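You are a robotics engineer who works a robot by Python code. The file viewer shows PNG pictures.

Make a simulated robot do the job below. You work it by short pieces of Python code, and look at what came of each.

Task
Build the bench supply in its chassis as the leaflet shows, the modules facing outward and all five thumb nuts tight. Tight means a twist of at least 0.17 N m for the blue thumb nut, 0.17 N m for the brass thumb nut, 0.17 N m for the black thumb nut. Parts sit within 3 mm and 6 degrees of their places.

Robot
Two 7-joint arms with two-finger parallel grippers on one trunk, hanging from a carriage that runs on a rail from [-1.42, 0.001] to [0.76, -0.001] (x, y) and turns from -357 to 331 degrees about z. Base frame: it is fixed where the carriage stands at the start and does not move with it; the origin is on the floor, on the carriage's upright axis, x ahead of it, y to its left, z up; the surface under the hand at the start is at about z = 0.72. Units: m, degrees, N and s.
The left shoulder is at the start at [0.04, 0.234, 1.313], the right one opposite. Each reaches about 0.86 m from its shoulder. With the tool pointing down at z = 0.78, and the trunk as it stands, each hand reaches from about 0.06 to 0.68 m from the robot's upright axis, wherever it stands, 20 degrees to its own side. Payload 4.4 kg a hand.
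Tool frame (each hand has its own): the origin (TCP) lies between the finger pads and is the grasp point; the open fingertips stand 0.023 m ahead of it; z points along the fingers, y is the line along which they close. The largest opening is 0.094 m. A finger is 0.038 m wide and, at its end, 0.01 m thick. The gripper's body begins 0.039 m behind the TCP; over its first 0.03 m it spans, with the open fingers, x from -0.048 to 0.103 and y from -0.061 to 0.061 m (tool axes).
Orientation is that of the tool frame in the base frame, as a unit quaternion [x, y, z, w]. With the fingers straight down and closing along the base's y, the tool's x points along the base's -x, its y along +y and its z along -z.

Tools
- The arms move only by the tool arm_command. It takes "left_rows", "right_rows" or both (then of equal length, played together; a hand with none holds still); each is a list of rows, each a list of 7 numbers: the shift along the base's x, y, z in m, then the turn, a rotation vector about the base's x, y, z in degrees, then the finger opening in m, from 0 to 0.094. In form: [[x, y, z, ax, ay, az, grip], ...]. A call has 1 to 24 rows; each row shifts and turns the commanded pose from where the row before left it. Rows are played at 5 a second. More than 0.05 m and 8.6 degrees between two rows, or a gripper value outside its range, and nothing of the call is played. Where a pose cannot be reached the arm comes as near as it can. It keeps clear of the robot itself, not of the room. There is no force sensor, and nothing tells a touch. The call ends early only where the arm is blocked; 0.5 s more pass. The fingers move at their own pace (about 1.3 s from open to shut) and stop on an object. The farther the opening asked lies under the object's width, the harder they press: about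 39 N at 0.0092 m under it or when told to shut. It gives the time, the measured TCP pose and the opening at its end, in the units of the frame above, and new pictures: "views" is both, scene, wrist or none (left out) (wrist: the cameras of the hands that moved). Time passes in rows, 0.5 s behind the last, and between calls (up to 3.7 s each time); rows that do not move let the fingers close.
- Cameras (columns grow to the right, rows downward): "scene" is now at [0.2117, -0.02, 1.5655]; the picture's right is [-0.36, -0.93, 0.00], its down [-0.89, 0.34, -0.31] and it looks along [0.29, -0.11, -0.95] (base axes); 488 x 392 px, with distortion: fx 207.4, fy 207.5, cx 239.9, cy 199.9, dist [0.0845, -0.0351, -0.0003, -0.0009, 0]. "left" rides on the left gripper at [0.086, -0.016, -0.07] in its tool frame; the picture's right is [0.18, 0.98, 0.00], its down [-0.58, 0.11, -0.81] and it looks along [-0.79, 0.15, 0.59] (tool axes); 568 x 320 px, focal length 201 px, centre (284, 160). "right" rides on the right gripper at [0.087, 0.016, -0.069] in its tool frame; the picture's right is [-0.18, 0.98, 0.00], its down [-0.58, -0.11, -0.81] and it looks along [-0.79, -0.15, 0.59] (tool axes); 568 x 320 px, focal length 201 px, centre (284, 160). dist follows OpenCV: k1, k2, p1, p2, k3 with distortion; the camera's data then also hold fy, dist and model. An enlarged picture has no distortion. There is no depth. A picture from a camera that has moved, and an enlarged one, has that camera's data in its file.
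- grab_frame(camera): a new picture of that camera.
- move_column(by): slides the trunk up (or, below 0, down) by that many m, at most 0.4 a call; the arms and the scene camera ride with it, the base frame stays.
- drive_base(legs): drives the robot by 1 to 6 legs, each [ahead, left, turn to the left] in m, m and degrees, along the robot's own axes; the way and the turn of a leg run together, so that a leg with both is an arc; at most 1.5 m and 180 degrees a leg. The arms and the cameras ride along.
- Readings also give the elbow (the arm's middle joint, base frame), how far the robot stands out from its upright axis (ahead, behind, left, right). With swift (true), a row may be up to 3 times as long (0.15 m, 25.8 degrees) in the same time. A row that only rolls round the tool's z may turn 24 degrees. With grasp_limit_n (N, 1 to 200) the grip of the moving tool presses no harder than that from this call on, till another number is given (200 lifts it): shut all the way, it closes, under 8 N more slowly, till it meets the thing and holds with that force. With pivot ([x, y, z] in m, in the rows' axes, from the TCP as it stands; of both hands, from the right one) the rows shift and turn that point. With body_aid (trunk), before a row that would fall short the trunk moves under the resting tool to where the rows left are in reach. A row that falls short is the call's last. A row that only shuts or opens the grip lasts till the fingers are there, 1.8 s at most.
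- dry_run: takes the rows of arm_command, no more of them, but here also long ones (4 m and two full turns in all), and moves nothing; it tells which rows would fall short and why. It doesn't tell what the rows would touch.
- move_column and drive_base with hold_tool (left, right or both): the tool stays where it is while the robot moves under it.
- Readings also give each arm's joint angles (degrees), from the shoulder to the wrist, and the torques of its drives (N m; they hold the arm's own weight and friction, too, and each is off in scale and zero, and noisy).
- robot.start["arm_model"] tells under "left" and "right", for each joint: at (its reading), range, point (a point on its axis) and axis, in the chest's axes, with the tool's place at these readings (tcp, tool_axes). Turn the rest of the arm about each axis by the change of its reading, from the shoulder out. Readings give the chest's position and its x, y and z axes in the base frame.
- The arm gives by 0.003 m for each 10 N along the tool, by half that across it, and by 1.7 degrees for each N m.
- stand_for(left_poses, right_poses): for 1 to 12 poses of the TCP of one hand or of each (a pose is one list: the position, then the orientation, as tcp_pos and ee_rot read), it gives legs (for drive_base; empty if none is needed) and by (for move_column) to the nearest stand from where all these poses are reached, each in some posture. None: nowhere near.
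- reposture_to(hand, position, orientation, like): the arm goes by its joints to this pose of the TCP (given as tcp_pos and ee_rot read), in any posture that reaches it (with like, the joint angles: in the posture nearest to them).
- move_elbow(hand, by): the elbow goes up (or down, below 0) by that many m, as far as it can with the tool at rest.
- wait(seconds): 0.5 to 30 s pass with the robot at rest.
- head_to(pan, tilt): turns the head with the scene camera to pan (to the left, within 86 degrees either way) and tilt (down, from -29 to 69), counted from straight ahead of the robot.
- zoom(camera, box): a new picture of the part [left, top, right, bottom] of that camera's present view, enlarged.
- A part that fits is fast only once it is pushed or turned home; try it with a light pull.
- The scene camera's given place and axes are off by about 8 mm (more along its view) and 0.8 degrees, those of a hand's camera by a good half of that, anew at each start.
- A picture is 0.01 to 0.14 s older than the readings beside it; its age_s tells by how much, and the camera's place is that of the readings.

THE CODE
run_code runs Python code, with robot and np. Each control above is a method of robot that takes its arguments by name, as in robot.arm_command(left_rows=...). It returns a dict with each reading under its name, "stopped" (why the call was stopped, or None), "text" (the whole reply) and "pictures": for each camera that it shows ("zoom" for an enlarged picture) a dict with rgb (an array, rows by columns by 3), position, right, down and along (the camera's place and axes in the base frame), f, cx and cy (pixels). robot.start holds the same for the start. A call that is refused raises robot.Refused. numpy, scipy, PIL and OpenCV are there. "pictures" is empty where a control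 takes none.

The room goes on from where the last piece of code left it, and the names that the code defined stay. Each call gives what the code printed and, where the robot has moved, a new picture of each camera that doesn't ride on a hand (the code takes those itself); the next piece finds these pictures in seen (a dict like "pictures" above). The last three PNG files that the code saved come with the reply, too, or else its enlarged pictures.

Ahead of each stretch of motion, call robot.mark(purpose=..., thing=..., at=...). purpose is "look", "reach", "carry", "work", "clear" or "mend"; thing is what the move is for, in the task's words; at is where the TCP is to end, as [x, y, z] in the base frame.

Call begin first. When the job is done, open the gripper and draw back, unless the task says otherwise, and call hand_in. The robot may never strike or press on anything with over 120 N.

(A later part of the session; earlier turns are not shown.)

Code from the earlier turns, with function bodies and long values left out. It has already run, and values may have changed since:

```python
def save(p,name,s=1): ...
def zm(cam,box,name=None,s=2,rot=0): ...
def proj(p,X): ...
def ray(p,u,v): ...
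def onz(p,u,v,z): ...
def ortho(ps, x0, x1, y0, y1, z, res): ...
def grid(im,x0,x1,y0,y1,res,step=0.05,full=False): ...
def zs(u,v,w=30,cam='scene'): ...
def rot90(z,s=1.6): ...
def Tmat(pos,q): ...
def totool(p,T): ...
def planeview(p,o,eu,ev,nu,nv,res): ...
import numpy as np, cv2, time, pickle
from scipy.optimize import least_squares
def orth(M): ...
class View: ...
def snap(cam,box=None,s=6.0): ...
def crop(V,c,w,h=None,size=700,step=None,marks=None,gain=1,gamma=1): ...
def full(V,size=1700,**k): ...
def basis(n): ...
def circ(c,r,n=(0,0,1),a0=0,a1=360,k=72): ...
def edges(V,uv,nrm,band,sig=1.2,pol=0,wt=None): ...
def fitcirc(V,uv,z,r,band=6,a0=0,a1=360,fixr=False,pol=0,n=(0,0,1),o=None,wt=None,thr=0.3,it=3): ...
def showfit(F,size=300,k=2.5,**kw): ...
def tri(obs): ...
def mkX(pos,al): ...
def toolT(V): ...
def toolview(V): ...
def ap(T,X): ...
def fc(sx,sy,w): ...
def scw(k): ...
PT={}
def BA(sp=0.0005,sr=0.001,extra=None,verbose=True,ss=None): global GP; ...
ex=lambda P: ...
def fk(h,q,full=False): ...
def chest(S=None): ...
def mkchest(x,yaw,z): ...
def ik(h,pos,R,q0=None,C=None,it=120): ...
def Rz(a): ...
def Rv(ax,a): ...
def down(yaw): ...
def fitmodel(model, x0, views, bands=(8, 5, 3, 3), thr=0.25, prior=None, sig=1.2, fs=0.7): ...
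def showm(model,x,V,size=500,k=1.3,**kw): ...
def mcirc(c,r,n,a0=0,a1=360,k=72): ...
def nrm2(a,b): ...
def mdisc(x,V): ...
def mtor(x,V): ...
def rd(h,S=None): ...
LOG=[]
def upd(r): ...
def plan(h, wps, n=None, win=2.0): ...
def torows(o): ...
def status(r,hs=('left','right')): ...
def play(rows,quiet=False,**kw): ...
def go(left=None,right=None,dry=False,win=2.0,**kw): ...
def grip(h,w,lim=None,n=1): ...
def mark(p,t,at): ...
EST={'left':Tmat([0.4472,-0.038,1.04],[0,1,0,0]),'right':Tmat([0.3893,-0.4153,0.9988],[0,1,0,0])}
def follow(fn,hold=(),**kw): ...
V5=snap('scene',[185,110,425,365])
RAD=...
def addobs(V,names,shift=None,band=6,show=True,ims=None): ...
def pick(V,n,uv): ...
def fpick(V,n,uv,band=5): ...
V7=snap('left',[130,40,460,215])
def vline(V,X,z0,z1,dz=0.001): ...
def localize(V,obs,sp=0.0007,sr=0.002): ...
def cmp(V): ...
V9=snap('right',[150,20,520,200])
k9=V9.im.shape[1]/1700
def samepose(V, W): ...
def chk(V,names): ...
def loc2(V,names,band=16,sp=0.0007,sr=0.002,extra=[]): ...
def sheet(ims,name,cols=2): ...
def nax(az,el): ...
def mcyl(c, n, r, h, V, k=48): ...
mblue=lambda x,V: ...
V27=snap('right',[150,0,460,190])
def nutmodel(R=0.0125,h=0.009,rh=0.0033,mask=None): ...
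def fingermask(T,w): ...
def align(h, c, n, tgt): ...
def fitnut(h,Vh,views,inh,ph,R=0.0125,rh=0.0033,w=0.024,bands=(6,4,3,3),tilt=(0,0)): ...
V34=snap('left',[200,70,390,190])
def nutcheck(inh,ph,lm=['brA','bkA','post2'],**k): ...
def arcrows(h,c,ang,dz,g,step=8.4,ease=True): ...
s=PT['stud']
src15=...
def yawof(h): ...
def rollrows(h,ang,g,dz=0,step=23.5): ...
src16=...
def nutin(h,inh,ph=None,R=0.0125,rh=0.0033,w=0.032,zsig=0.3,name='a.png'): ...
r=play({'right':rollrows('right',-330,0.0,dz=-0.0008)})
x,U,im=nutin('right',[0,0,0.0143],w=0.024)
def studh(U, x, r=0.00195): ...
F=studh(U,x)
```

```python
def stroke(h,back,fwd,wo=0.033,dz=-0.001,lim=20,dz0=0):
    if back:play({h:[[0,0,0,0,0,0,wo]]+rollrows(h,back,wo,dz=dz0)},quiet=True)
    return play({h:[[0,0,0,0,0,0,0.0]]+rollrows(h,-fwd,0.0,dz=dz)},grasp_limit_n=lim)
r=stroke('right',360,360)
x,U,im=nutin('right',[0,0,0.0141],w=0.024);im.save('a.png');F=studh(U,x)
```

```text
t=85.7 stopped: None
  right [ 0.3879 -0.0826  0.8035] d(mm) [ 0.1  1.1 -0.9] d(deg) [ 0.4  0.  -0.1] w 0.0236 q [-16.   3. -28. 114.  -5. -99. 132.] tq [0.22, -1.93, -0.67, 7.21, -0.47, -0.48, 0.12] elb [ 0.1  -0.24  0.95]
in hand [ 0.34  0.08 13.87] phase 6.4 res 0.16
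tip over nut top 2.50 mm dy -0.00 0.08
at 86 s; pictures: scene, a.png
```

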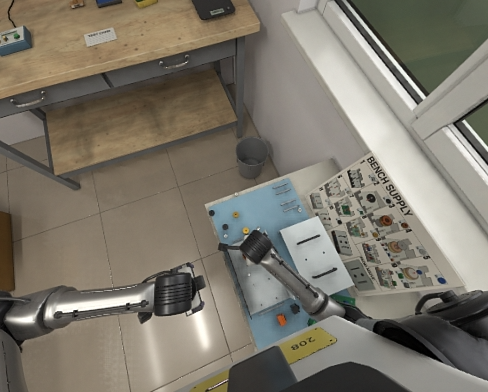

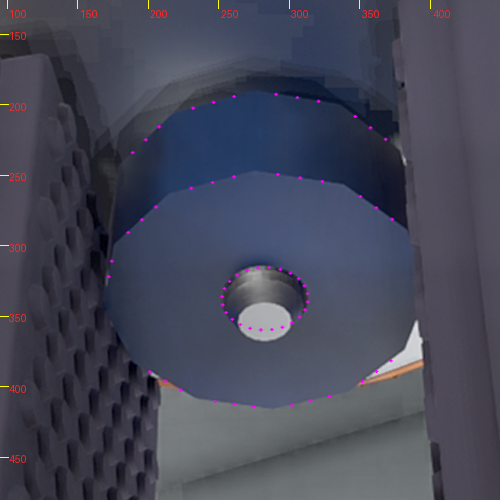

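```python
r=stroke('right',360,360)
x,U,im=nutin('right',[0,0,0.0139],w=0.024);im.save('a.png');F=studh(U,x)
print([l['right_joint torques'][6] for l in LOG[-25:]])
```

```text
t=94.6 stopped: None
  right [ 0.3885 -0.0841  0.8034] d(mm) [ 0.7 -0.4 -0. ] d(deg) [0.1 0.4 0. ] w 0.0233 q [-16.   3. -29. 114.  -5. -99. 132.] tq [0.77, -2.08, -0.86, 6.88, -0.3, -0.19, 0.17] elb [ 0.1  -0.24  0.94]
in hand [ 1.34  0.05 13.69] phase 1.1 res 0.21
tip over nut top 3.47 mm dy -0.02 0.09
[0.08, 0.05, 0.01, 0.06, 0.09, 0.03, 0.03, 0.12, 0.13, 0.06, 0.05, 0.1, 0.06, 0.09, 0.05, 0.07, 0.06, 0.08, 0.13, 0.07, 0.14, 0.13, 0.12, 0.13, 0.17]
at 95 s; pictures: scene, a.png
```

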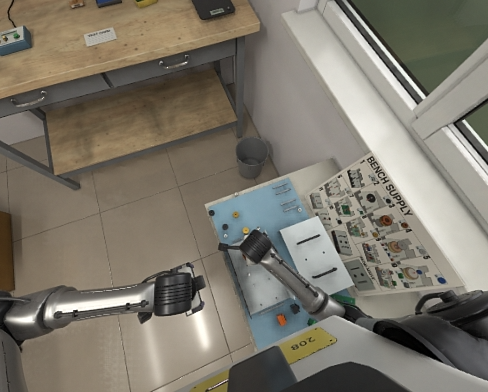

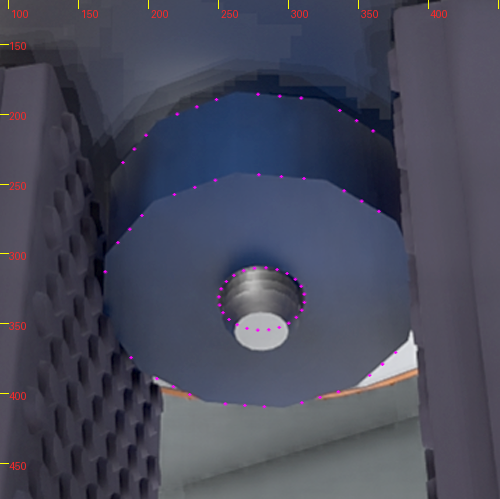

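```python
r=stroke('right',360,180,dz=-0.0004)
x,U,im=nutin('right',[0,0,0.0137],w=0.024);im.save('a.png');F=studh(U,x)
```

```text
t=102.7 stopped: None
  right [ 0.3874 -0.0836  0.8013] d(mm) [-0.4  0.1 -1.7] d(deg) [-0.3 -0.1  0. ] w 0.0227 q [ 24.  30. -81. 114.  28. -88.   4.] tq [9.54, 0.27, 3.62, 7.5, -0.17, 0.08, 0.07] elb [ 0.31 -0.4   1.  ]
in hand [-0.04  0.14 12.42] phase 23.4 res 0.27
tip over nut top 3.92 mm dy -0.05 0.12
at 103 s; pictures: scene, a.png
```

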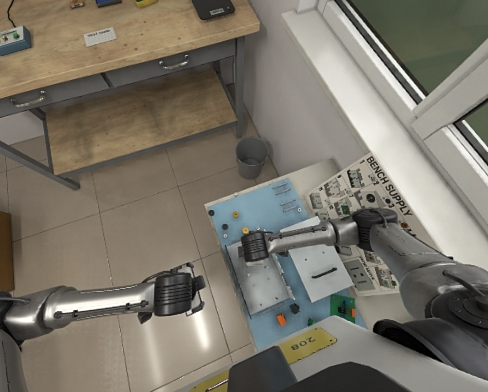

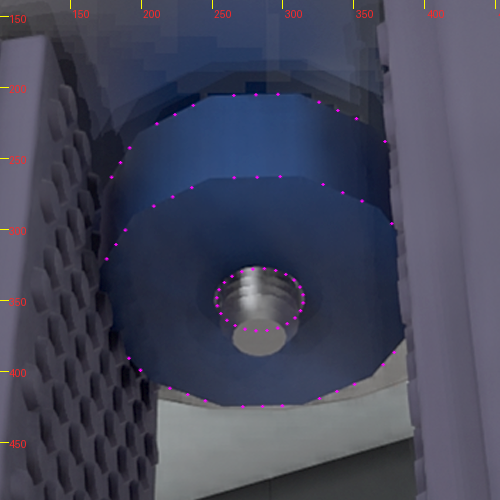

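```python
def nudge(h,ang,dz=0.):
    n=max(1,int(np.ceil(ang/15)));z=-EST[h][:3,2]
    return play({h:[[0.,0.,dz/n,*map(float,-z*ang/n),0.0]]*n})
for i in range(4):
    r=nudge('right',35)
    if abs(r['right_joint torques'][6]-0.09)>0.13:break
x,U,im=nutin('right',[0,0,0.0128],w=0.024);im.save('a.png');F=studh(U,x)
```

```text
t=103.7 stopped: None
  right [ 0.3871 -0.0834  0.8012] d(mm) [-0.7  0.3 -1.8] d(deg) [-0.4 -0.   0.1] w 0.0227 q [ 15.  28. -70. 114.  23. -92.  32.] tq [7.85, 0.43, 3.1, 8.0, -0.11, 0.23, 0.12] elb [ 0.28 -0.39  0.98]
t=104.6 stopped: None
  right [ 0.3871 -0.0831  0.8011] d(mm) [-0.7  0.6 -1.9] d(deg) [-0.6  0.2  0.3] w 0.0227 q [  7.  25. -60. 114.  18. -95.  58.] tq [6.83, 1.28, 2.76, 7.9, -0.37, -0.22, 0.12] elb [ 0.23 -0.37  0.97]
t=105.5 stopped: None
  right [ 0.3875 -0.083   0.801 ] d(mm) [-0.3  0.7 -2. ] d(deg) [-0.2  0.5  0.8] w 0.0227 q [ -1.  20. -50. 113.  12. -98.  82.] tq [5.36, 0.46, 1.99, 7.62, -0.61, -0.32, 0.4] elb [ 0.19 -0.34  0.95]
in hand [ 0.03  0.03 12.6 ] phase 21.6 res 0.31
tip over nut top 4.15 mm dy -0.03 0.15
at 106 s; pictures: scene, a.png
```

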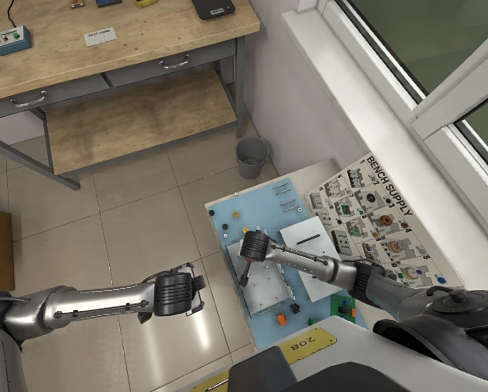

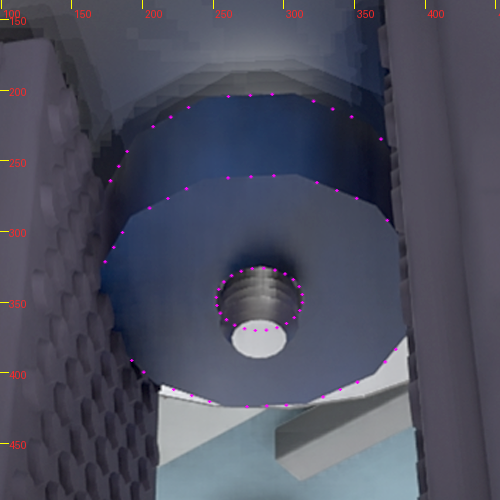

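```python
r=nudge('right',2)
B=snap('left',[200,70,390,190]);samepose(B,V34);loc2(B,['brA','spB','spC'],band=4,sp=0.0002,sr=0.0005);chk(B,['post1','post2']);print(yawof('right'))
full(B,1000).save('a.png')
```

```text
t=106.0 stopped: None
  right [ 0.3874 -0.083   0.801 ] d(mm) [-0.4  0.7 -2. ] d(deg) [-0.3  0.1  0.6] w 0.0227 q [ -2.  19. -49. 114.  11. -98.  84.] tq [4.53, 0.0, 1.35, 8.44, -0.22, -0.27, 0.4] elb [ 0.18 -0.34  0.95]
['brA', 'spB', 'spC'] loc 52 [-0.08  0.03 -0.06  0.11  0.19 -0.09] res [-0.1  0.   0.   0.1 -0.3 -0.4]
  post1 [0.6 0.7] 0.28  post2 [-9.4 -3.2] 0.68
-32.000000000000156
at 106 s; pictures: scene, a.png
```

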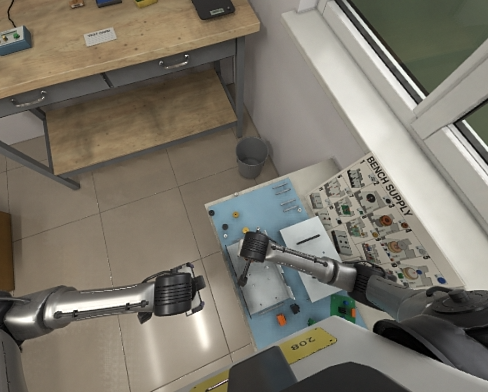

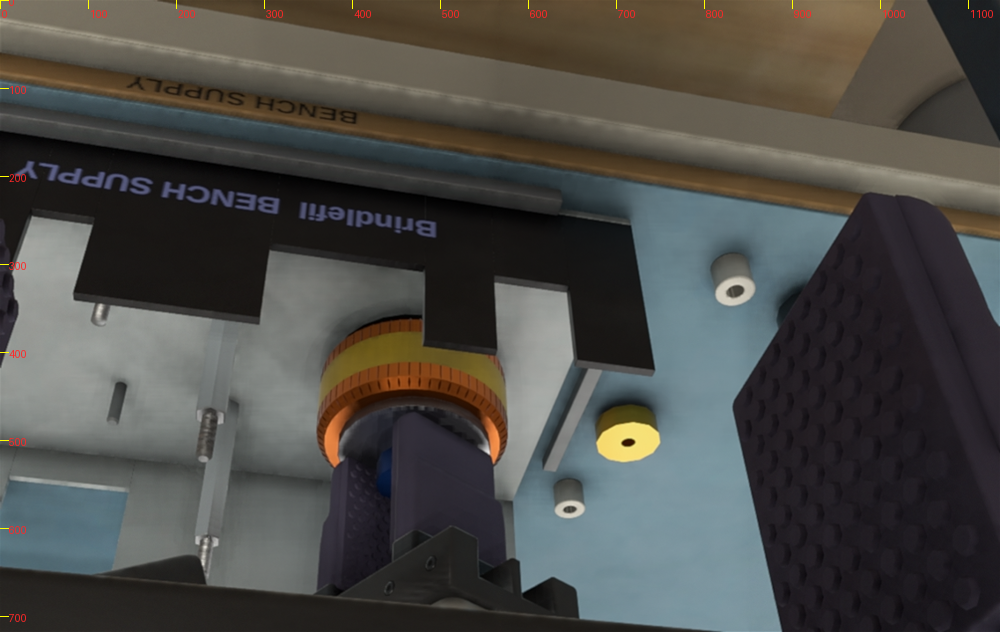

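```python
# wall model: front wall outer y, back wall outer y, x ends, top z, notch edges
def mlines(segs,k=10):
    P=[];T=[]
    for a,b in segs:
        a=np.array(a,float);b=np.array(b,float);P.append(a+np.linspace(0.12,0.88,k)[:,None]*(b-a));T.append(np.tile((b-a)/np.linalg.norm(b-a),(k,1)))
    return np.vstack(P),np.vstack(T)
k7=V7.im.shape[1]/1700
# top outer / inner corners in V7 and V9 for a first guess
for nm,p7,p9 in[('blue R top',(776,486),(732,706)),('blue L bottom',(625,393),None)]:
    if p9:print(nm,tri([(V7,np.array(p7)*k7),(V9,np.array(p9)*k9)]))
zt=0.7886
print([V7.onz(np.array(p)*k7,zt) for p in[(433,440),(614,463),(776,486),(846,494),(925,505),(1001,513)]])
print([V9.onz(np.array(p)*k9,zt) for p in[(1202,660),(1291,651),(1452,635),(1546,627),(732,706),(638,713),(538,722)]])
b=(0.16,0.50,-0.2,0.03)
def orthoV(V,x0,x1,y0,y1,z,res):
    xs=np.arange(x1,x0,-res)-res/2;ys=np.arange(y0,y1,res)+res/2;X,Y=np.meshgrid(xs,ys);uv=(V.proj(np.stack([X,Y,np.full_like(X,z)],-1))-0.5).astype(np.float32)
    return cv2.remap(V.im,uv[...,0],uv[...,1],cv2.INTER_CUBIC)
grid(orthoV(V5,*b,zt,0.0002),*b,0.0002,0.02).save('a.png')
grid(orthoV(V5,*b,0.7376,0.0003),*b,0.0003,0.02).save('b.png')
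F=fitcirc(V27,V27.proj(PT['spD']),PT['spD'][2],0.003,band=5,pol=1);print('spacer bore',F['r'],F['res'])
```

```text
blue R top (array([ 0.3771, -0.0018,  0.7971]), [array([0.5, 0.1]), array([ 0.7, -0.2])])
[array([ 0.2804, -0.01  ,  0.7886]), array([ 0.3309, -0.0097,  0.7886]), array([ 0.3785, -0.0104,  0.7886]), array([ 0.3996, -0.0099,  0.7886]), array([ 0.4243, -0.0102,  0.7886]), array([ 0.4481, -0.0094,  0.7886])]
[array([0.2754, 0.0112, 0.7886]), array([0.2576, 0.011 , 0.7886]), array([0.2266, 0.0107, 0.7886]), array([0.2089, 0.011 , 0.7886]), array([0.3776, 0.0118, 0.7886]), array([0.3998, 0.011 , 0.7886]), array([0.4241, 0.0108, 0.7886])]
spacer bore 0.002949448091450582 0.06719939049107854
at 106 s; pictures: a.png, b.png
```

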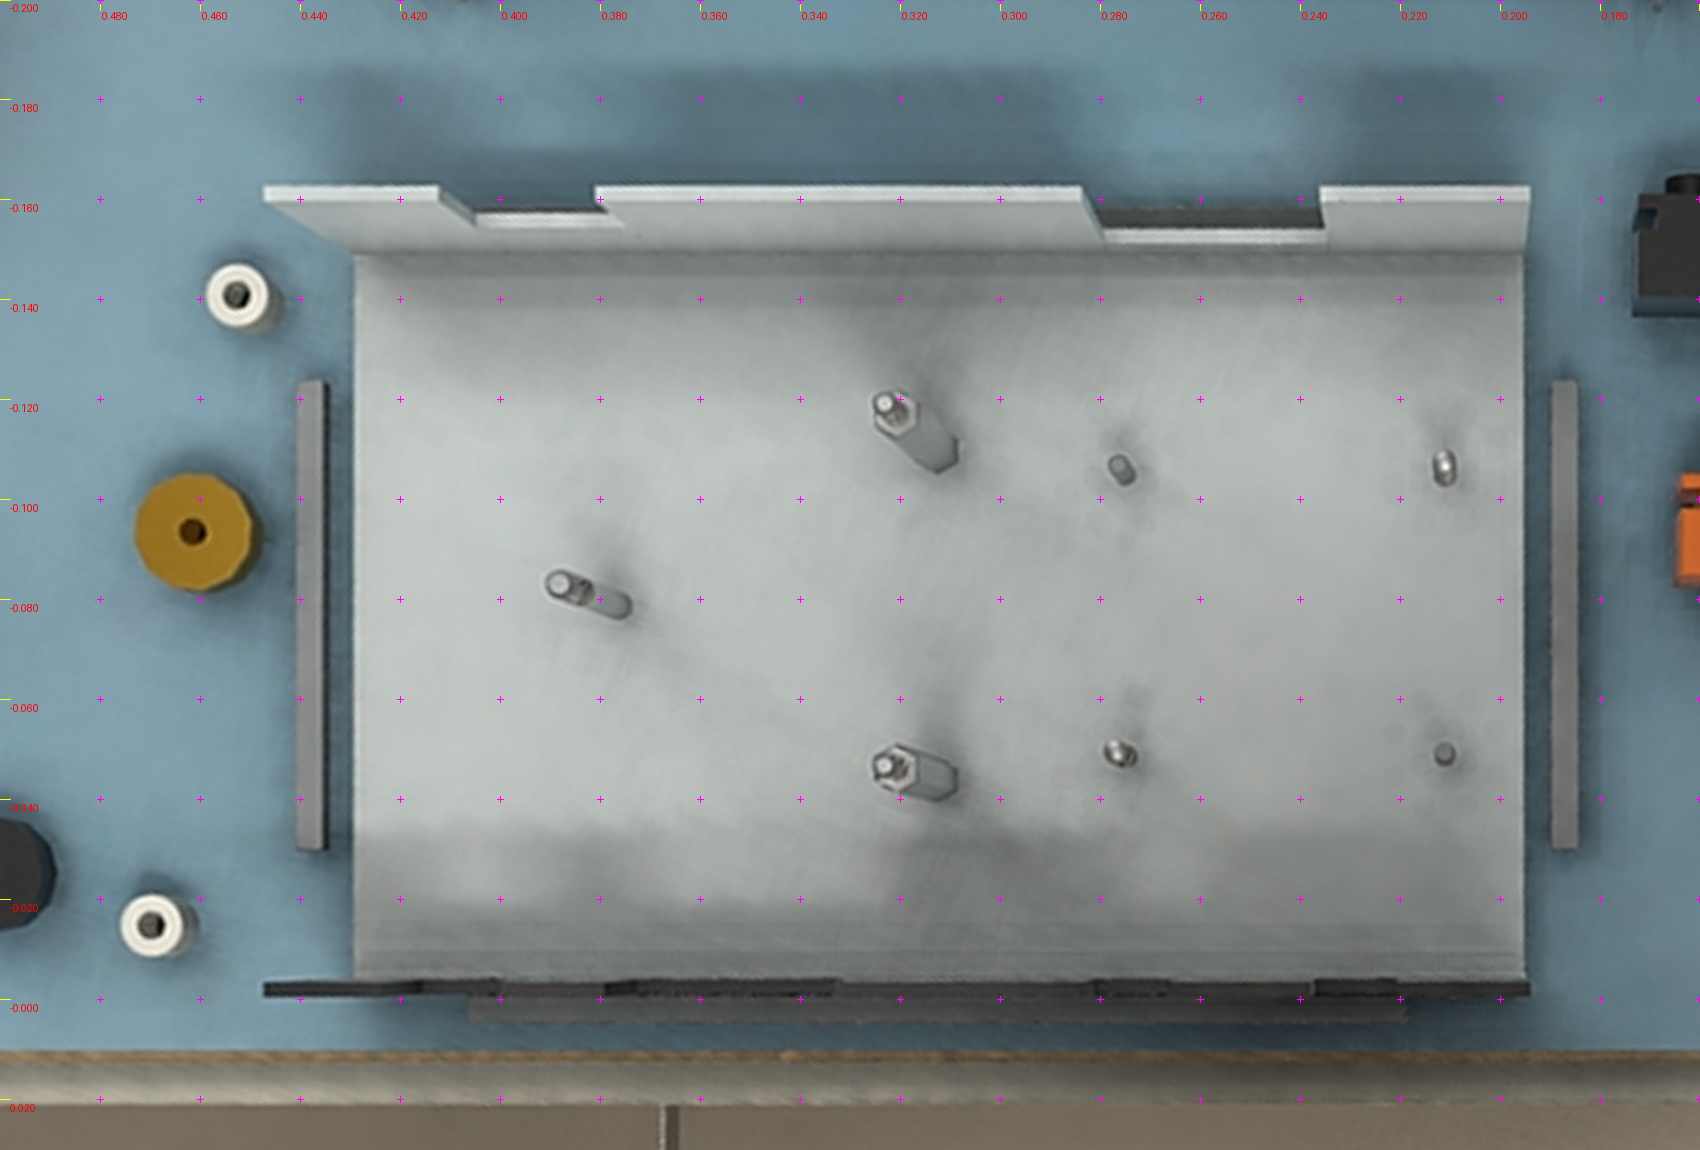

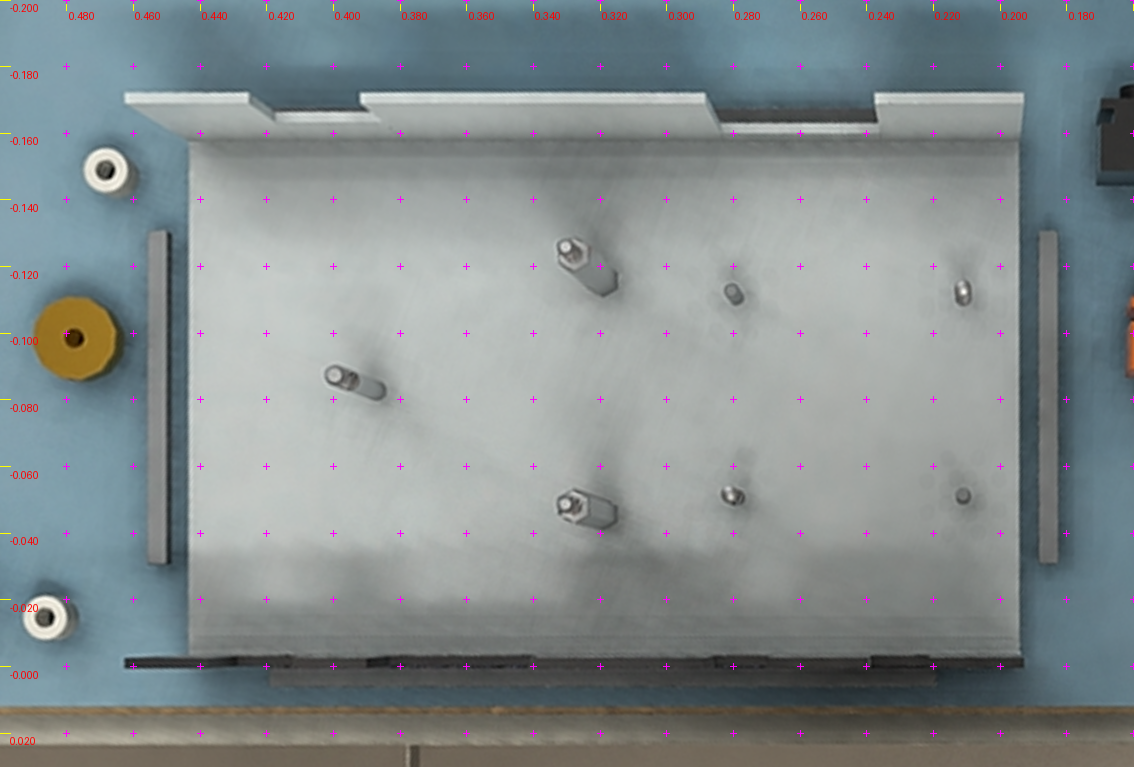

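```python
src17=r'''
def pbox(x0,x1,y0,y1,z0,z1,d=0.0025):
    g=[np.linspace(a,b,max(2,int(np.ceil((b-a)/d))+1)) for a,b in((x0,x1),(y0,y1),(z0,z1))];P=np.stack(np.meshgrid(*g,indexing='ij'),-1).reshape(-1,3)
    return P[(P[:,0]==g[0][0])|(P[:,0]==g[0][-1])|(P[:,1]==g[1][0])|(P[:,1]==g[1][-1])|(P[:,2]==g[2][-1])]
def pcyl(c,r,z0,z1,d=0.002):
    k=max(8,int(6.3*r/d));return np.vstack([circ([c[0],c[1],z],r,k=k) for z in np.linspace(z0,z1,max(2,int((z1-z0)/d)+1))]+[circ([c[0],c[1],z1],q,k=k) for q in np.arange(0,r,0.004)])
def gboxes(h,w):
    B={}
    for s in(1,-1):
        f=lambda a,b:sorted([s*(w/2+a),s*(w/2+b)])
        B['tip%+d'%s]=(-0.019,0.019,*f(0,0.011),-0.003,0.0235);B['fing%+d'%s]=(-0.019,0.019,*f(0,0.0155),-0.03,-0.003);B['carr%+d'%s]=(-0.022,0.022,*f(0,0.019),-0.045,-0.03)
    s=1 if h=='right' else -1
    B['body']=(-0.028,0.028,-0.053,0.053,-0.105,-0.039);B['box']=(-0.049,-0.027,-0.02,0.02,-0.1,-0.039);B['cam']=(0.068,0.112,*sorted([-0.003*s,0.035*s]),-0.10,-0.048);B['wrist']=(-0.05,0.05,-0.05,0.05,-0.22,-0.105)
    return B
def clear(h,pos,R,w,skip=(),env=None,top=2):
    out=[];B=gboxes(h,w)
    for n,P in(env or ENV).items():
        if n in skip:continue
        Q=(P-pos)@R;Q=Q[(np.abs(Q[:,0])<0.14)&(np.abs(Q[:,1])<0.1)]
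        if not len(Q):continue
        best=(9,'')
        for bn,b in B.items():
            b=np.array(b).reshape(3,2);d=np.maximum(b[:,0]-Q,Q-b[:,1]);sd=np.linalg.norm(d.clip(0),axis=1)+np.minimum(d.max(1),0);best=min(best,(sd.min(),bn))
        out.append((round(float(best[0])*1e3,1),n,best[1]))
    return sorted(out)[:top]
'''
exec(src17)
ZM=0.7316;ZF=0.7346;ZW=0.797
ENV={'front':pbox(0.194,0.444,-0.004,-0.001,ZM,ZW),'back':pbox(0.194,0.444,-0.161,-0.158,ZM,ZW),'railL':pbox(0.4495,0.4555,-0.131,-0.031,ZM,ZM+0.007),'railR':pbox(0.183,0.188,-0.131,-0.031,ZM,ZM+0.007),
'toroid':np.vstack([pcyl(PT['stud'],0.034,ZF,0.771),pcyl(PT['stud'],0.027,0.771,0.775),pcyl(PT['stud'],0.0125,0.775,0.792)]),
'lid':np.vstack([pbox(0.164,0.423,-0.371,-0.21,ZM,0.792,0.004),pbox(0.349,0.358,-0.34,-0.242,0.792,0.826),pbox(0.228,0.237,-0.34,-0.242,0.792,0.826)]),
'rails2':np.vstack([pbox(0.489,0.496,-0.345,-0.275,ZM,ZM+0.008),pbox(0.519,0.526,-0.345,-0.275,ZM,ZM+0.008)]),
'mat':pbox(0.011,0.627,-0.3655,0.012,ZM-0.001,ZM,0.005)}
for n in('post1','post2'):ENV[n]=np.vstack([pcyl(PT[n],0.0055,ZF,ZW),pcyl(PT[n],0.0025,ZW,0.814)])
for n in('spA','spB','spC','spD'):ENV[n]=pcyl(PT[n],0.0065,PT[n][2]-0.012,PT[n][2])
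for n in('brA','brB','bkA','bkB'):ENV[n]=pcyl(PT[n],0.0125,ZM,PT[n][2])
for n in('s1','s2','s3','s4'):ENV[n]=pcyl(PT[n],0.0025,ZF,PT[n][2])
for n in('spB','spC','spA','spD'):
    print(n)
    for yaw in range(0,360,30):print('  ',yaw,clear('right',PT[n]+[0,0,0.0235-0.0065],down(yaw),0.021,skip=(n,'mat') if n!='spD' else(n,)))
for n in('s1','s2','s3','s4'):
    print(n)
    for yaw in([150,165,180,195,210] if n in('s1','s2') else range(0,360,30)):print('  ',yaw,clear('right',np.array([*PT[n][:2],ZF+0.012+0.0235-0.0065]),down(yaw),0.019,skip=(n,'mat')))
```

```text
spB
   0 [(-1.5, 'railL', 'tip+1'), (0.5, 'back', 'carr-1')]
   30 [(-1.3, 'railL', 'tip+1'), (2.6, 'back', 'body')]
   60 [(-2.1, 'back', 'carr+1'), (-1.5, 'railL', 'tip+1')]
   90 [(-6.4, 'back', 'carr+1'), (-1.5, 'railL', 'tip+1')]
   120 [(-5.0, 'back', 'carr+1'), (6.0, 'railL', 'tip+1')]
   150 [(-6.4, 'back', 'carr+1'), (0.3, 'railL', 'tip-1')]
   180 [(-1.5, 'railL', 'tip-1'), (0.5, 'back', 'carr+1')]
   210 [(-1.3, 'railL', 'tip-1'), (2.6, 'back', 'body')]
   240 [(-2.1, 'back', 'carr-1'), (-1.5, 'railL', 'tip-1')]
   270 [(-6.4, 'back', 'carr-1'), (-1.5, 'railL', 'tip-1')]
   300 [(-5.0, 'back', 'carr-1'), (6.0, 'railL', 'tip-1')]
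   330 [(-6.4, 'back', 'carr-1'), (0.3, 'railL', 'tip+1')]
spC
   0 [(3.7, 'bkA', 'tip-1'), (10.0, 'railL', 'tip-1')]
   30 [(-3.0, 'bkA', 'tip-1'), (2.7, 'front', 'body')]
   60 [(1.9, 'bkA', 'tip-1'), (2.7, 'front', 'body')]
   90 [(1.2, 'bkA', 'tip-1'), (2.7, 'front', 'body')]
   120 [(-2.4, 'bkA', 'tip-1'), (3.1, 'front', 'body')]
   150 [(2.7, 'front', 'box'), (4.7, 'bkA', 'tip-1')]
   180 [(2.7, 'front', 'box'), (3.7, 'bkA', 'tip+1')]
   210 [(-3.0, 'bkA', 'tip+1'), (2.7, 'front', 'body')]
   240 [(1.9, 'bkA', 'tip+1'), (2.7, 'front', 'body')]
   270 [(1.2, 'bkA', 'tip+1'), (2.7, 'front', 'body')]
   300 [(-2.4, 'bkA', 'tip+1'), (3.1, 'front', 'body')]
   330 [(4.7, 'bkA', 'tip+1'), (7.2, 'railL', 'tip-1')]
spA
   0 [(-2.5, 'rails2', 'tip+1'), (4.6, 'lid', 'cam')]
   30 [(-2.5, 'rails2', 'tip-1'), (7.8, 'lid', 'body')]
   60 [(-2.5, 'rails2', 'tip-1'), (7.6, 'lid', 'body')]
   90 [(-2.5, 'rails2', 'tip-1'), (7.6, 'lid', 'body')]
   120 [(-2.5, 'rails2', 'tip-1'), (7.6, 'lid', 'body')]
   150 [(-2.5, 'rails2', 'tip-1'), (7.6, 'lid', 'box')]
   180 [(-2.5, 'rails2', 'tip-1'), (8.0, 'lid', 'box')]
   210 [(-2.5, 'rails2', 'tip+1'), (7.6, 'lid', 'box')]
   240 [(-2.5, 'rails2', 'tip+1'), (7.6, 'lid', 'body')]
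   270 [(-2.5, 'rails2', 'tip+1'), (7.6, 'lid', 'body')]
   300 [(-2.5, 'rails2', 'tip+1'), (7.6, 'lid', 'body')]
   330 [(-2.5, 'rails2', 'tip+1'), (7.7, 'lid', 'body')]
spD
   0 [(-4.9, 'mat', 'tip+1'), (51.9, 'brB', 'cam')]
   30 [(-5.1, 'mat', 'tip+1'), (49.6, 'brB', 'body')]
   60 [(-5.3, 'mat', 'tip+1'), (51.4, 'brB', 'body')]
   90 [(-3.8, 'mat', 'tip+1'), (48.8, 'brB', 'body')]
   120 [(-4.6, 'mat', 'tip+1'), (52.3, 'brB', 'fing+1')]
   150 [(-5.5, 'mat', 'tip+1'), (53.7, 'brB', 'box')]
   180 [(-4.9, 'mat', 'tip-1'), (52.0, 'brB', 'box')]
   210 [(-5.1, 'mat', 'tip-1'), (49.6, 'brB', 'body')]
   240 [(-5.3, 'mat', 'tip-1'), (51.4, 'brB', 'body')]
   270 [(-3.8, 'mat', 'tip-1'), (48.8, 'brB', 'body')]
   300 [(-4.6, 'mat', 'tip-1'), (52.1, 'bkB', 'cam')]
   330 [(-5.5, 'mat', 'tip-1'), (51.9, 'brB', 'cam')]
s1
   150 [(0.2, 'post2', 'cam'), (1.8, 'post1', 'body')]
   165 [(5.6, 'front', 'body'), (6.8, 'post1', 'body')]
   180 [(5.6, 'front', 'body'), (8.5, 'post1', 'body')]
   195 [(5.6, 'front', 'body'), (8.4, 'post1', 'body')]
   210 [(5.6, 'front', 'body'), (6.4, 'post1', 'body')]
s2
   150 [(5.6, 'back', 'body'), (6.8, 'post2', 'body')]
   165 [(5.6, 'back', 'body'), (8.7, 'post2', 'body')]
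   180 [(5.6, 'back', 'body'), (8.8, 'post2', 'body')]
   195 [(5.6, 'back', 'body'), (6.9, 'post2', 'body')]
   210 [(1.8, 'post2', 'body'), (5.6, 'back', 'body')]
s3
   0 [(4.1, 'railR', 'tip+1'), (5.6, 'front', 'body')]
   30 [(1.5, 'railR', 'tip+1'), (5.6, 'front', 'body')]
   60 [(1.5, 'railR', 'tip+1'), (5.6, 'front', 'box')]
   90 [(2.8, 'railR', 'tip+1'), (5.6, 'front', 'box')]
   120 [(1.5, 'railR', 'tip+1'), (5.6, 'front', 'body')]
   150 [(1.5, 'railR', 'tip+1'), (5.6, 'front', 'body')]
   180 [(-0.6, 'post1', 'cam'), (4.1, 'railR', 'tip+1')]
   210 [(1.5, 'railR', 'tip-1'), (5.6, 'front', 'body')]
   240 [(1.5, 'railR', 'tip-1'), (6.9, 'front', 'body')]
   270 [(2.8, 'railR', 'tip-1'), (19.6, 'front', 'body')]
   300 [(1.5, 'railR', 'tip-1'), (5.6, 'front', 'body')]
   330 [(1.5, 'railR', 'tip-1'), (5.6, 'front', 'body')]
s4
   0 [(4.3, 'railR', 'tip+1'), (5.6, 'back', 'body')]
   30 [(1.5, 'railR', 'tip+1'), (5.6, 'back', 'body')]
   60 [(1.5, 'railR', 'tip+1'), (5.6, 'back', 'body')]
   90 [(3.0, 'railR', 'tip+1'), (19.6, 'lid', 'cam')]
   120 [(1.5, 'railR', 'tip+1'), (7.2, 'back', 'body')]
   150 [(1.5, 'railR', 'tip+1'), (5.6, 'back', 'body')]
   180 [(-2.4, 'post2', 'cam'), (4.3, 'railR', 'tip+1')]
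   210 [(1.5, 'railR', 'tip-1'), (5.6, 'back', 'body')]
   240 [(1.5, 'railR', 'tip-1'), (5.6, 'back', 'body')]
   270 [(3.0, 'railR', 'tip-1'), (5.6, 'back', 'box')]
   300 [(1.5, 'railR', 'tip-1'), (5.6, 'back', 'box')]
   330 [(1.5, 'railR', 'tip-1'), (5.6, 'back', 'body')]
at 106 s; pictures: none, as the robot has not moved
```

```python
for n,dx,yaw in(('spD',0.0095,0),('spB',0.0095,0),('spA',-0.007,180),('spC',-0.004,180)):print(n,clear('right',PT[n]+[dx,0,0.0235-0.0065],down(yaw),0.021,skip=(n,'mat') if n!='spD' else(n,)))
EST['right'][:3,3]=[0.3872,-0.083,0.8015]
p=EST['right'][:3,3].copy()
mark('clear','blue thumb nut',p+[0,0,0.05])
r=grip('right',0.033)
g=PT['spD']+[0.0095,0,0.017]
mark('reach','spacer',g)
r=go(right=[(p+[0,0,0.045],None,None,0.6),([0.50,-0.10,0.85],down(-15),0.023),(g+[0,0,0.06],down(0)),(g+[0,0,0.025],None,None,0.45)])
V40=snap('right',[200,20,400,170]);cmp(V40)
F=fitcirc(V40,V40.proj(PT['spD']),PT['spD'][2],0.0065,band=14,pol=-1);print(F['c'],F['r'],F['res'],F['c']-toolT(V40)[:3,3])
B=snap('left',[200,70,390,190]);samepose(B,V34);loc2(B,['brA','spB','spC'],band=4,sp=0.0002,sr=0.0005);chk(B,['post1','post2','stud'])
sheet([full(V40,900,marks=[F['pts']]),full(B,900)],'a.png')
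```

```text
spD [(3.2, 'mat', 'tip+1'), (51.9, 'brB', 'cam')]
spB [(1.5, 'railL', 'tip+1'), (4.8, 'back', 'body')]
spA [(2.4, 'rails2', 'tip-1'), (7.6, 'lid', 'box')]
spC [(2.7, 'front', 'box'), (6.0, 'railL', 'tip+1')]
t=106.7 stopped: None
  right [ 0.3875 -0.083   0.801 ] d(mm) [ 0.3  0.  -0.5] d(deg) [-0.4  0.2  0.2] w 0.0322 q [ -2.  19. -49. 114.  11. -98.  84.] tq [3.81, -0.82, 0.97, 8.17, -0.16, -0.31, 0.14] elb [ 0.18 -0.34  0.95]
t=109.7 stopped: None
  right [ 0.6505 -0.119   0.7739] d(mm) [ 1.3 -0.1  0.4] d(deg) [-0.5  0.1  0. ] w 0.0235 q [ 31.  12. -48.  67.  31. -82.  36.] tq [15.98, -0.81, 3.24, 7.03, -0.2, -0.13, 0.08] elb [ 0.38 -0.29  1.01]
view 53 right [ 0.6509 -0.1201  0.7733] -EST mm [ 1.7 -1.3 -0.1] deg [-0.49 -0.   -0.09]
[ 0.6405 -0.1196  0.7315] 0.0066241607028655 0.2735055383826386 [-0.0104  0.0005 -0.0419]
['brA', 'spB', 'spC'] loc 54 [-0.03 -0.04  0.03 -0.15  0.02 -0.05] res [ 0.   0.1  0.1  0.2 -0.2 -0.1]
  post1 [0.4 0.8] 0.13  post2 [0.  0.9] 0.26  stud [0.4 0.8] 0.1
at 110 s; pictures: scene, a.png
```

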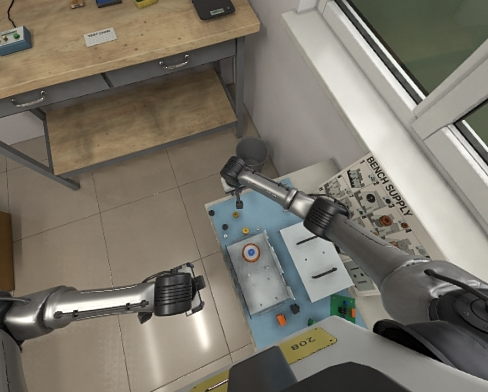

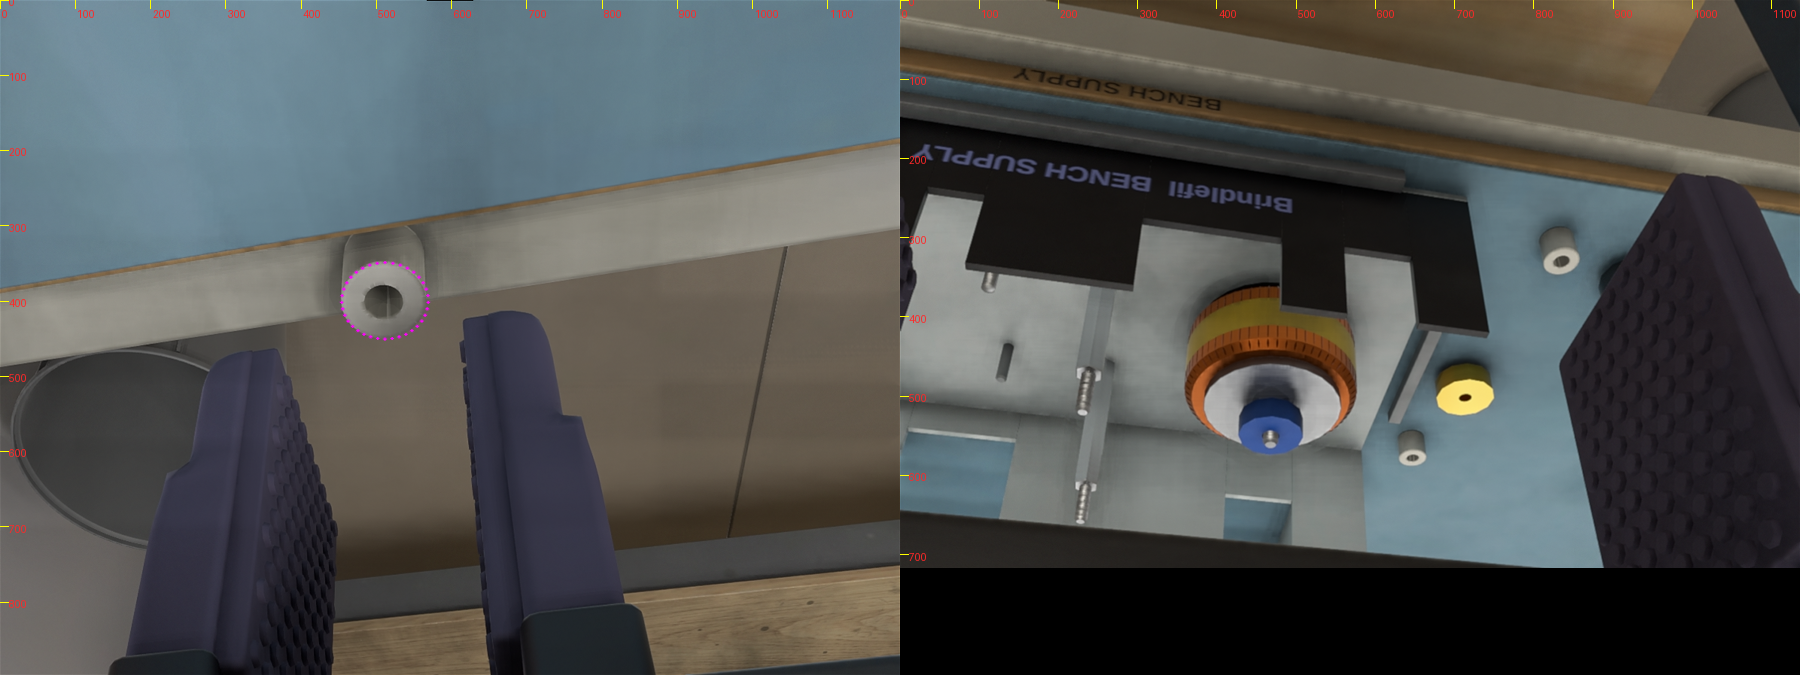

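```python
EST['right']=toolT(V40);g=F['c']+[0.0095,0,0.017]
r=go(right=[(g+[0,0,0.006],down(0),0.021,0.3),(g,None,None,0.12)])
r=grip('right',0.0,lim=12)
tg=PT['s3']
mark('carry','spacer',[tg[0]+0.0095,tg[1],0.764])
r=go(right=[(g+[0,0,0.04],None,None,0.5),([0.55,-0.10,0.865],None),([tg[0]+0.0095+0.08,tg[1],0.865],None)])
r=follow(robot.drive_base,legs=[[-0.08,0,0]])
EST['right'][:3,3]=(EST['right'][:3,3]+rd('right')[:3,3])/2
r=go(right=[([tg[0]+0.0095,tg[1],0.81],down(0),None,0.6),([tg[0]+0.0095,tg[1],tg[2]+0.029+0.008],None,None,0.3)])
A=snap('right',[150,0,420,170]);cmp(A);B=snap('left',[180,70,440,190]);cmp(B)
sheet([full(A,1000),full(B,1000)],'a.png')
```

```text
t=111.1 stopped: None
  right [ 0.6503 -0.1167  0.7488] d(mm) [0.3 2.9 0.3] d(deg) [ 0.2  0.5 -0. ] w 0.0209 q [ 31.  11. -49.  61.  31. -78.  34.] tq [15.97, -0.01, 2.85, 7.02, -0.11, -0.15, 0.01] elb [ 0.38 -0.28  1.01]
t=112.5 stopped: None
  right [ 0.65   -0.1172  0.7485] d(mm) [0.  2.4 0. ] d(deg) [0.6 0.1 0.1] w 0.0117 q [ 31.  11. -48.  62.  31. -78.  34.] tq [16.44, -0.57, 3.14, 7.16, -0.06, -0.24, 0.12] elb [ 0.38 -0.28  1.  ]
t=116.3 stopped: None
  right [ 0.2998 -0.0496  0.8632] d(mm) [-0.6  1.2 -1.8] d(deg) [0.6 0.1 0.1] w 0.0117 q [  -0.   22.  -65.  129.   10. -107.   70.] tq [2.8, 0.03, 0.59, 7.8, 0.01, -0.2, 0.1] elb [ 0.18 -0.35  0.96]
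t=117.9 stopped: None
  left [0.277  0.1254 0.9289] d(mm) [ 1.9 -0.2 -2. ] d(deg) [-0.   0.1 -0. ] w 0.094 q [  54.   38. -106.  139.   43.  -88.   16.] tq [9.3, 1.7, 3.29, 5.47, 0.17, -0.17, -0.41] elb [0.35 0.45 1.12]
  right [ 0.2207 -0.0509  0.8642] d(mm) [-1.  -0.5 -1. ] d(deg) [0.6 0.1 0.1] w 0.0117 q [  -0.   22.  -65.  129.   10. -107.   70.] tq [2.5, -0.85, 0.71, 8.15, 0.02, -0.24, 0.09] elb [ 0.11 -0.35  0.95]
  base [0.0565, 0.0014, -0.2] [0.0569, 0.0009, 1.3123]
t=119.3 stopped: None
  right [ 0.2199 -0.0505  0.7888] d(mm) [-0.5  0.3 -1.7] d(deg) [0.6 0.1 0.1] w 0.0117 q [ -2.  23. -66. 116.   8. -94.  68.] tq [1.7, -0.5, 0.28, 8.73, -0.08, -0.17, 0.11] elb [ 0.09 -0.35  0.96]
view 55 right [ 0.2202 -0.0511  0.7882] -EST mm [-0.1 -0.3 -2.3] deg [ 0.54  0.12 -0.08]
view 56 left [0.2755 0.125  0.9295] -EST mm [ 0.4 -0.7 -1.4] deg [ 0.01 -0.03 -0.05]
at 119 s; pictures: scene, a.png
```

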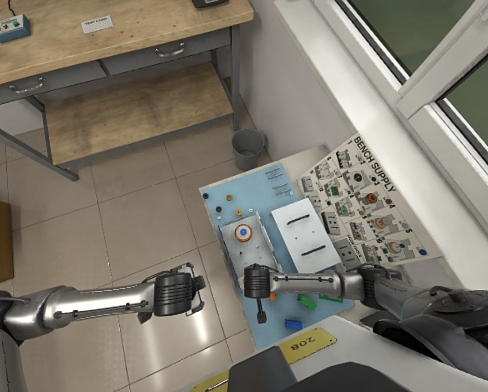

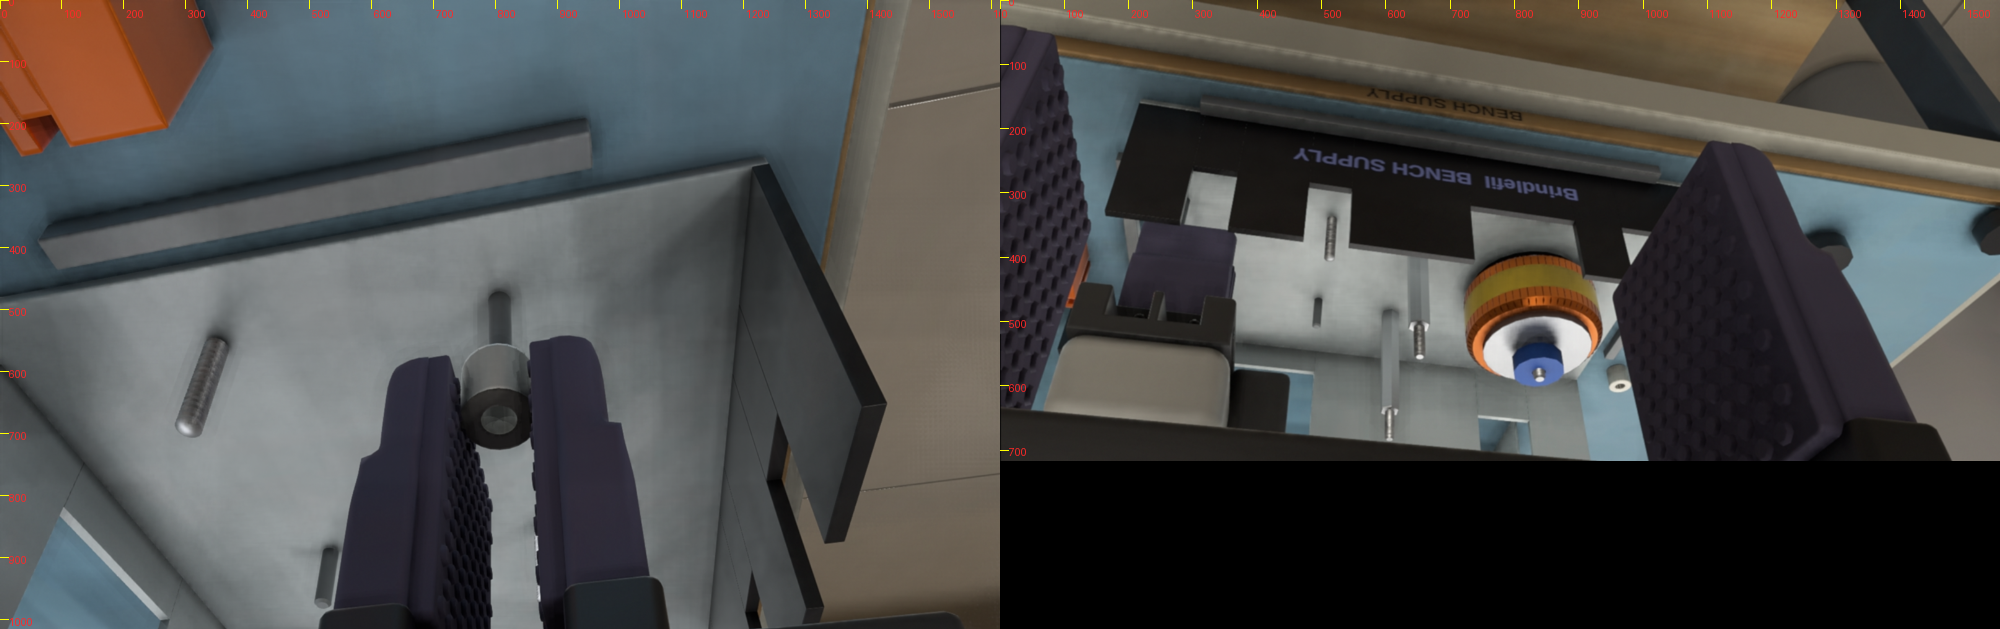

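```python
src18=r'''
SR={'s1':0.0024,'s4':0.0024,'s2':0.0021,'s3':0.0021}
def mstud(n,V,z0=None,z1=None,r=None,d=np.zeros(3)):
    c=PT[n]+d;r=r or SR[n];z0=ZF+d[2] if z0 is None else z0;z1=c[2]-0.0012 if z1 is None else z1;o=V.pose()[0];e=o-c;e[2]=0;D=np.linalg.norm(e);e/=D;f=np.cross([0,0,1],e);P=[];T=[]
    for sg in(1,-1):
        p=np.array([c[0],c[1],0])+r*(e*r/D+sg*f);P.append(p+np.linspace(z0+0.002,z1,12)[:,None]*[0,0,1]);T.append(np.tile([0,0,1.],(12,1)))
    an=np.radians(np.linspace(-55,55,9));rad=np.cos(an)[:,None]*e+np.sin(an)[:,None]*f
    P.append([c[0],c[1],z0]+r*rad);T.append(np.cross([0,0,1],rad));return np.vstack(P),np.vstack(T)
def locm(V,model,bands=(14,9,5,3),sp=0.8,sr=2.0,thr=0.25):
    # model(V)->P,T,K fixed in the world; solves the view's pose error
    if getattr(V,'dp',None) is None:V.dp=np.zeros(6)
    x=V.dp*1e3;x0=x.copy();o=model(V);P,T=o[:2];K=o[2] if len(o)>2 else np.ones(len(P),bool)
    for bd in bands:
        V.dp=x*1e-3;q=V.proj(P);t=V.proj(P+1e-4*T)-q;N=np.stack([t[:,1],-t[:,0]],1);N/=np.linalg.norm(N,axis=1,keepdims=True)
        e,m=edges(V,q,N,bd);k=K&(m>max(0.3,thr*np.percentile(m[K],60)))
        def f(x):
            V.dp=x*1e-3;return np.concatenate([((V.proj(P)-e)*N).sum(1)[k],(x-x0)/np.array([sp]*3+[sr]*3)*1.5])
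        so=least_squares(f,x,loss='soft_l1' if bd>6 else 'cauchy',f_scale=max(0.8,bd/5));x=so.x
    r=f(x)[:-6];print('locm',V.id,np.round(x,2),'n',k.sum(),'med',np.round(np.median(np.abs(r)),2));V.fitpts=P[k];return toolT(V)
def holdmask(T,w,c=None,r=0.0075,h=0.013):
    fm=fingermask(T,w)
    def mk(P,V):
        ok=fm(P,V)
        if c is not None:
            o=V.pose()[0]
            for s in np.linspace(0,0.5,80):
                q=P+s*(o-P)-c;ok&=~((np.hypot(q[:,0],q[:,1])<r+0.001)&(q[:,2]<0.001)&(q[:,2]>-h-0.001))
        return ok
    return mk
def studs(names,mk,z0=None):
    def m(V):
        o=[mstud(n,V,z0=(z0 or {}).get(n)) for n in names];P=np.vstack([a for a,_ in o]);return P,np.vstack([b for _,b in o]),mk(P,V)
    return m
def spacerin(V,inh,zs=0.25):
    U=toolview(V);mk=fingermask(np.eye(4),0.0125)
    def m(x,W):
        c=x[:3]*1e-3;n=nrm2(x[3],x[4]);a=mcirc(c,0.0065,n,k=48);b=mcirc(c,0.003,n,k=30);d=mcirc(c+0.012*n,0.0065,n,k=48);P=np.vstack([a[0],b[0],d[0]]);K=mk(P,W)
        K[78:]&=(d[0]-c)[:,0]>0.003;K[:48]&=np.abs(a[0]-c)[:,1]<0.0058
        return P,np.vstack([a[1],b[1],d[1]]),K
    x,res,D=fitmodel(m,[*(np.array(inh)*1e3),0,0],[U],bands=(12,7,4,3),thr=0.15,prior=lambda x:[(x[2]-inh[2]*1e3)/zs,x[3]/8,x[4]/8])
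    print('spacer in hand',np.round(x[:3],2),'tilt',np.round(np.degrees(x[3:]*1e-3),1),'res',round(res,2));return x,showm(m,x,U,size=450,k=1.6,gamma=0.7)
'''
exec(src18)
EST['right'][:3,:3]=Rv([1,0,0],0.5)@down(0)
RAD['stud']=(0.00195,0)
loc2(B,['spB','post1','post2','stud'],band=8)
xs,im=spacerin(A,[0.0095,0,0.017])
T=toolT(A);c=ap(T,xs[:3]*1e-3)
locm(A,studs(['s3','s4','s2'],holdmask(T,0.0125,c)));cmp(A)
cb=ap(toolT(A),xs[:3]*1e-3+0.012*nrm2(xs[3],xs[4]));print(cb,PT['s3'])
sheet([im,full(A,1400,marks=[A.proj(A.fitpts)])],'a.png')
```

```text
['spB', 'post1', 'post2', 'stud'] loc 56 [-0.01 -1.28 -0.78 -3.78  4.53  3.25] res [-1.1  0.2 -2.2 -1.3  5.1  2.3 -1.6 -0.8]
spacer in hand [ 8.56 -0.1  17.07] tilt [-1.9 -0.4] res 0.36
locm 55 [-1.14 -0.32 -0.97 -3.02  0.49  4.64] n 82 med 0.42
view 55 right [ 0.2191 -0.0512  0.7872] -EST mm [-1.2 -0.4 -3.3] deg [-0.13  0.15  0.18]
[ 0.2109 -0.0512  0.7582] [ 0.2109 -0.0508  0.7535]
at 119 s; pictures: a.png
```

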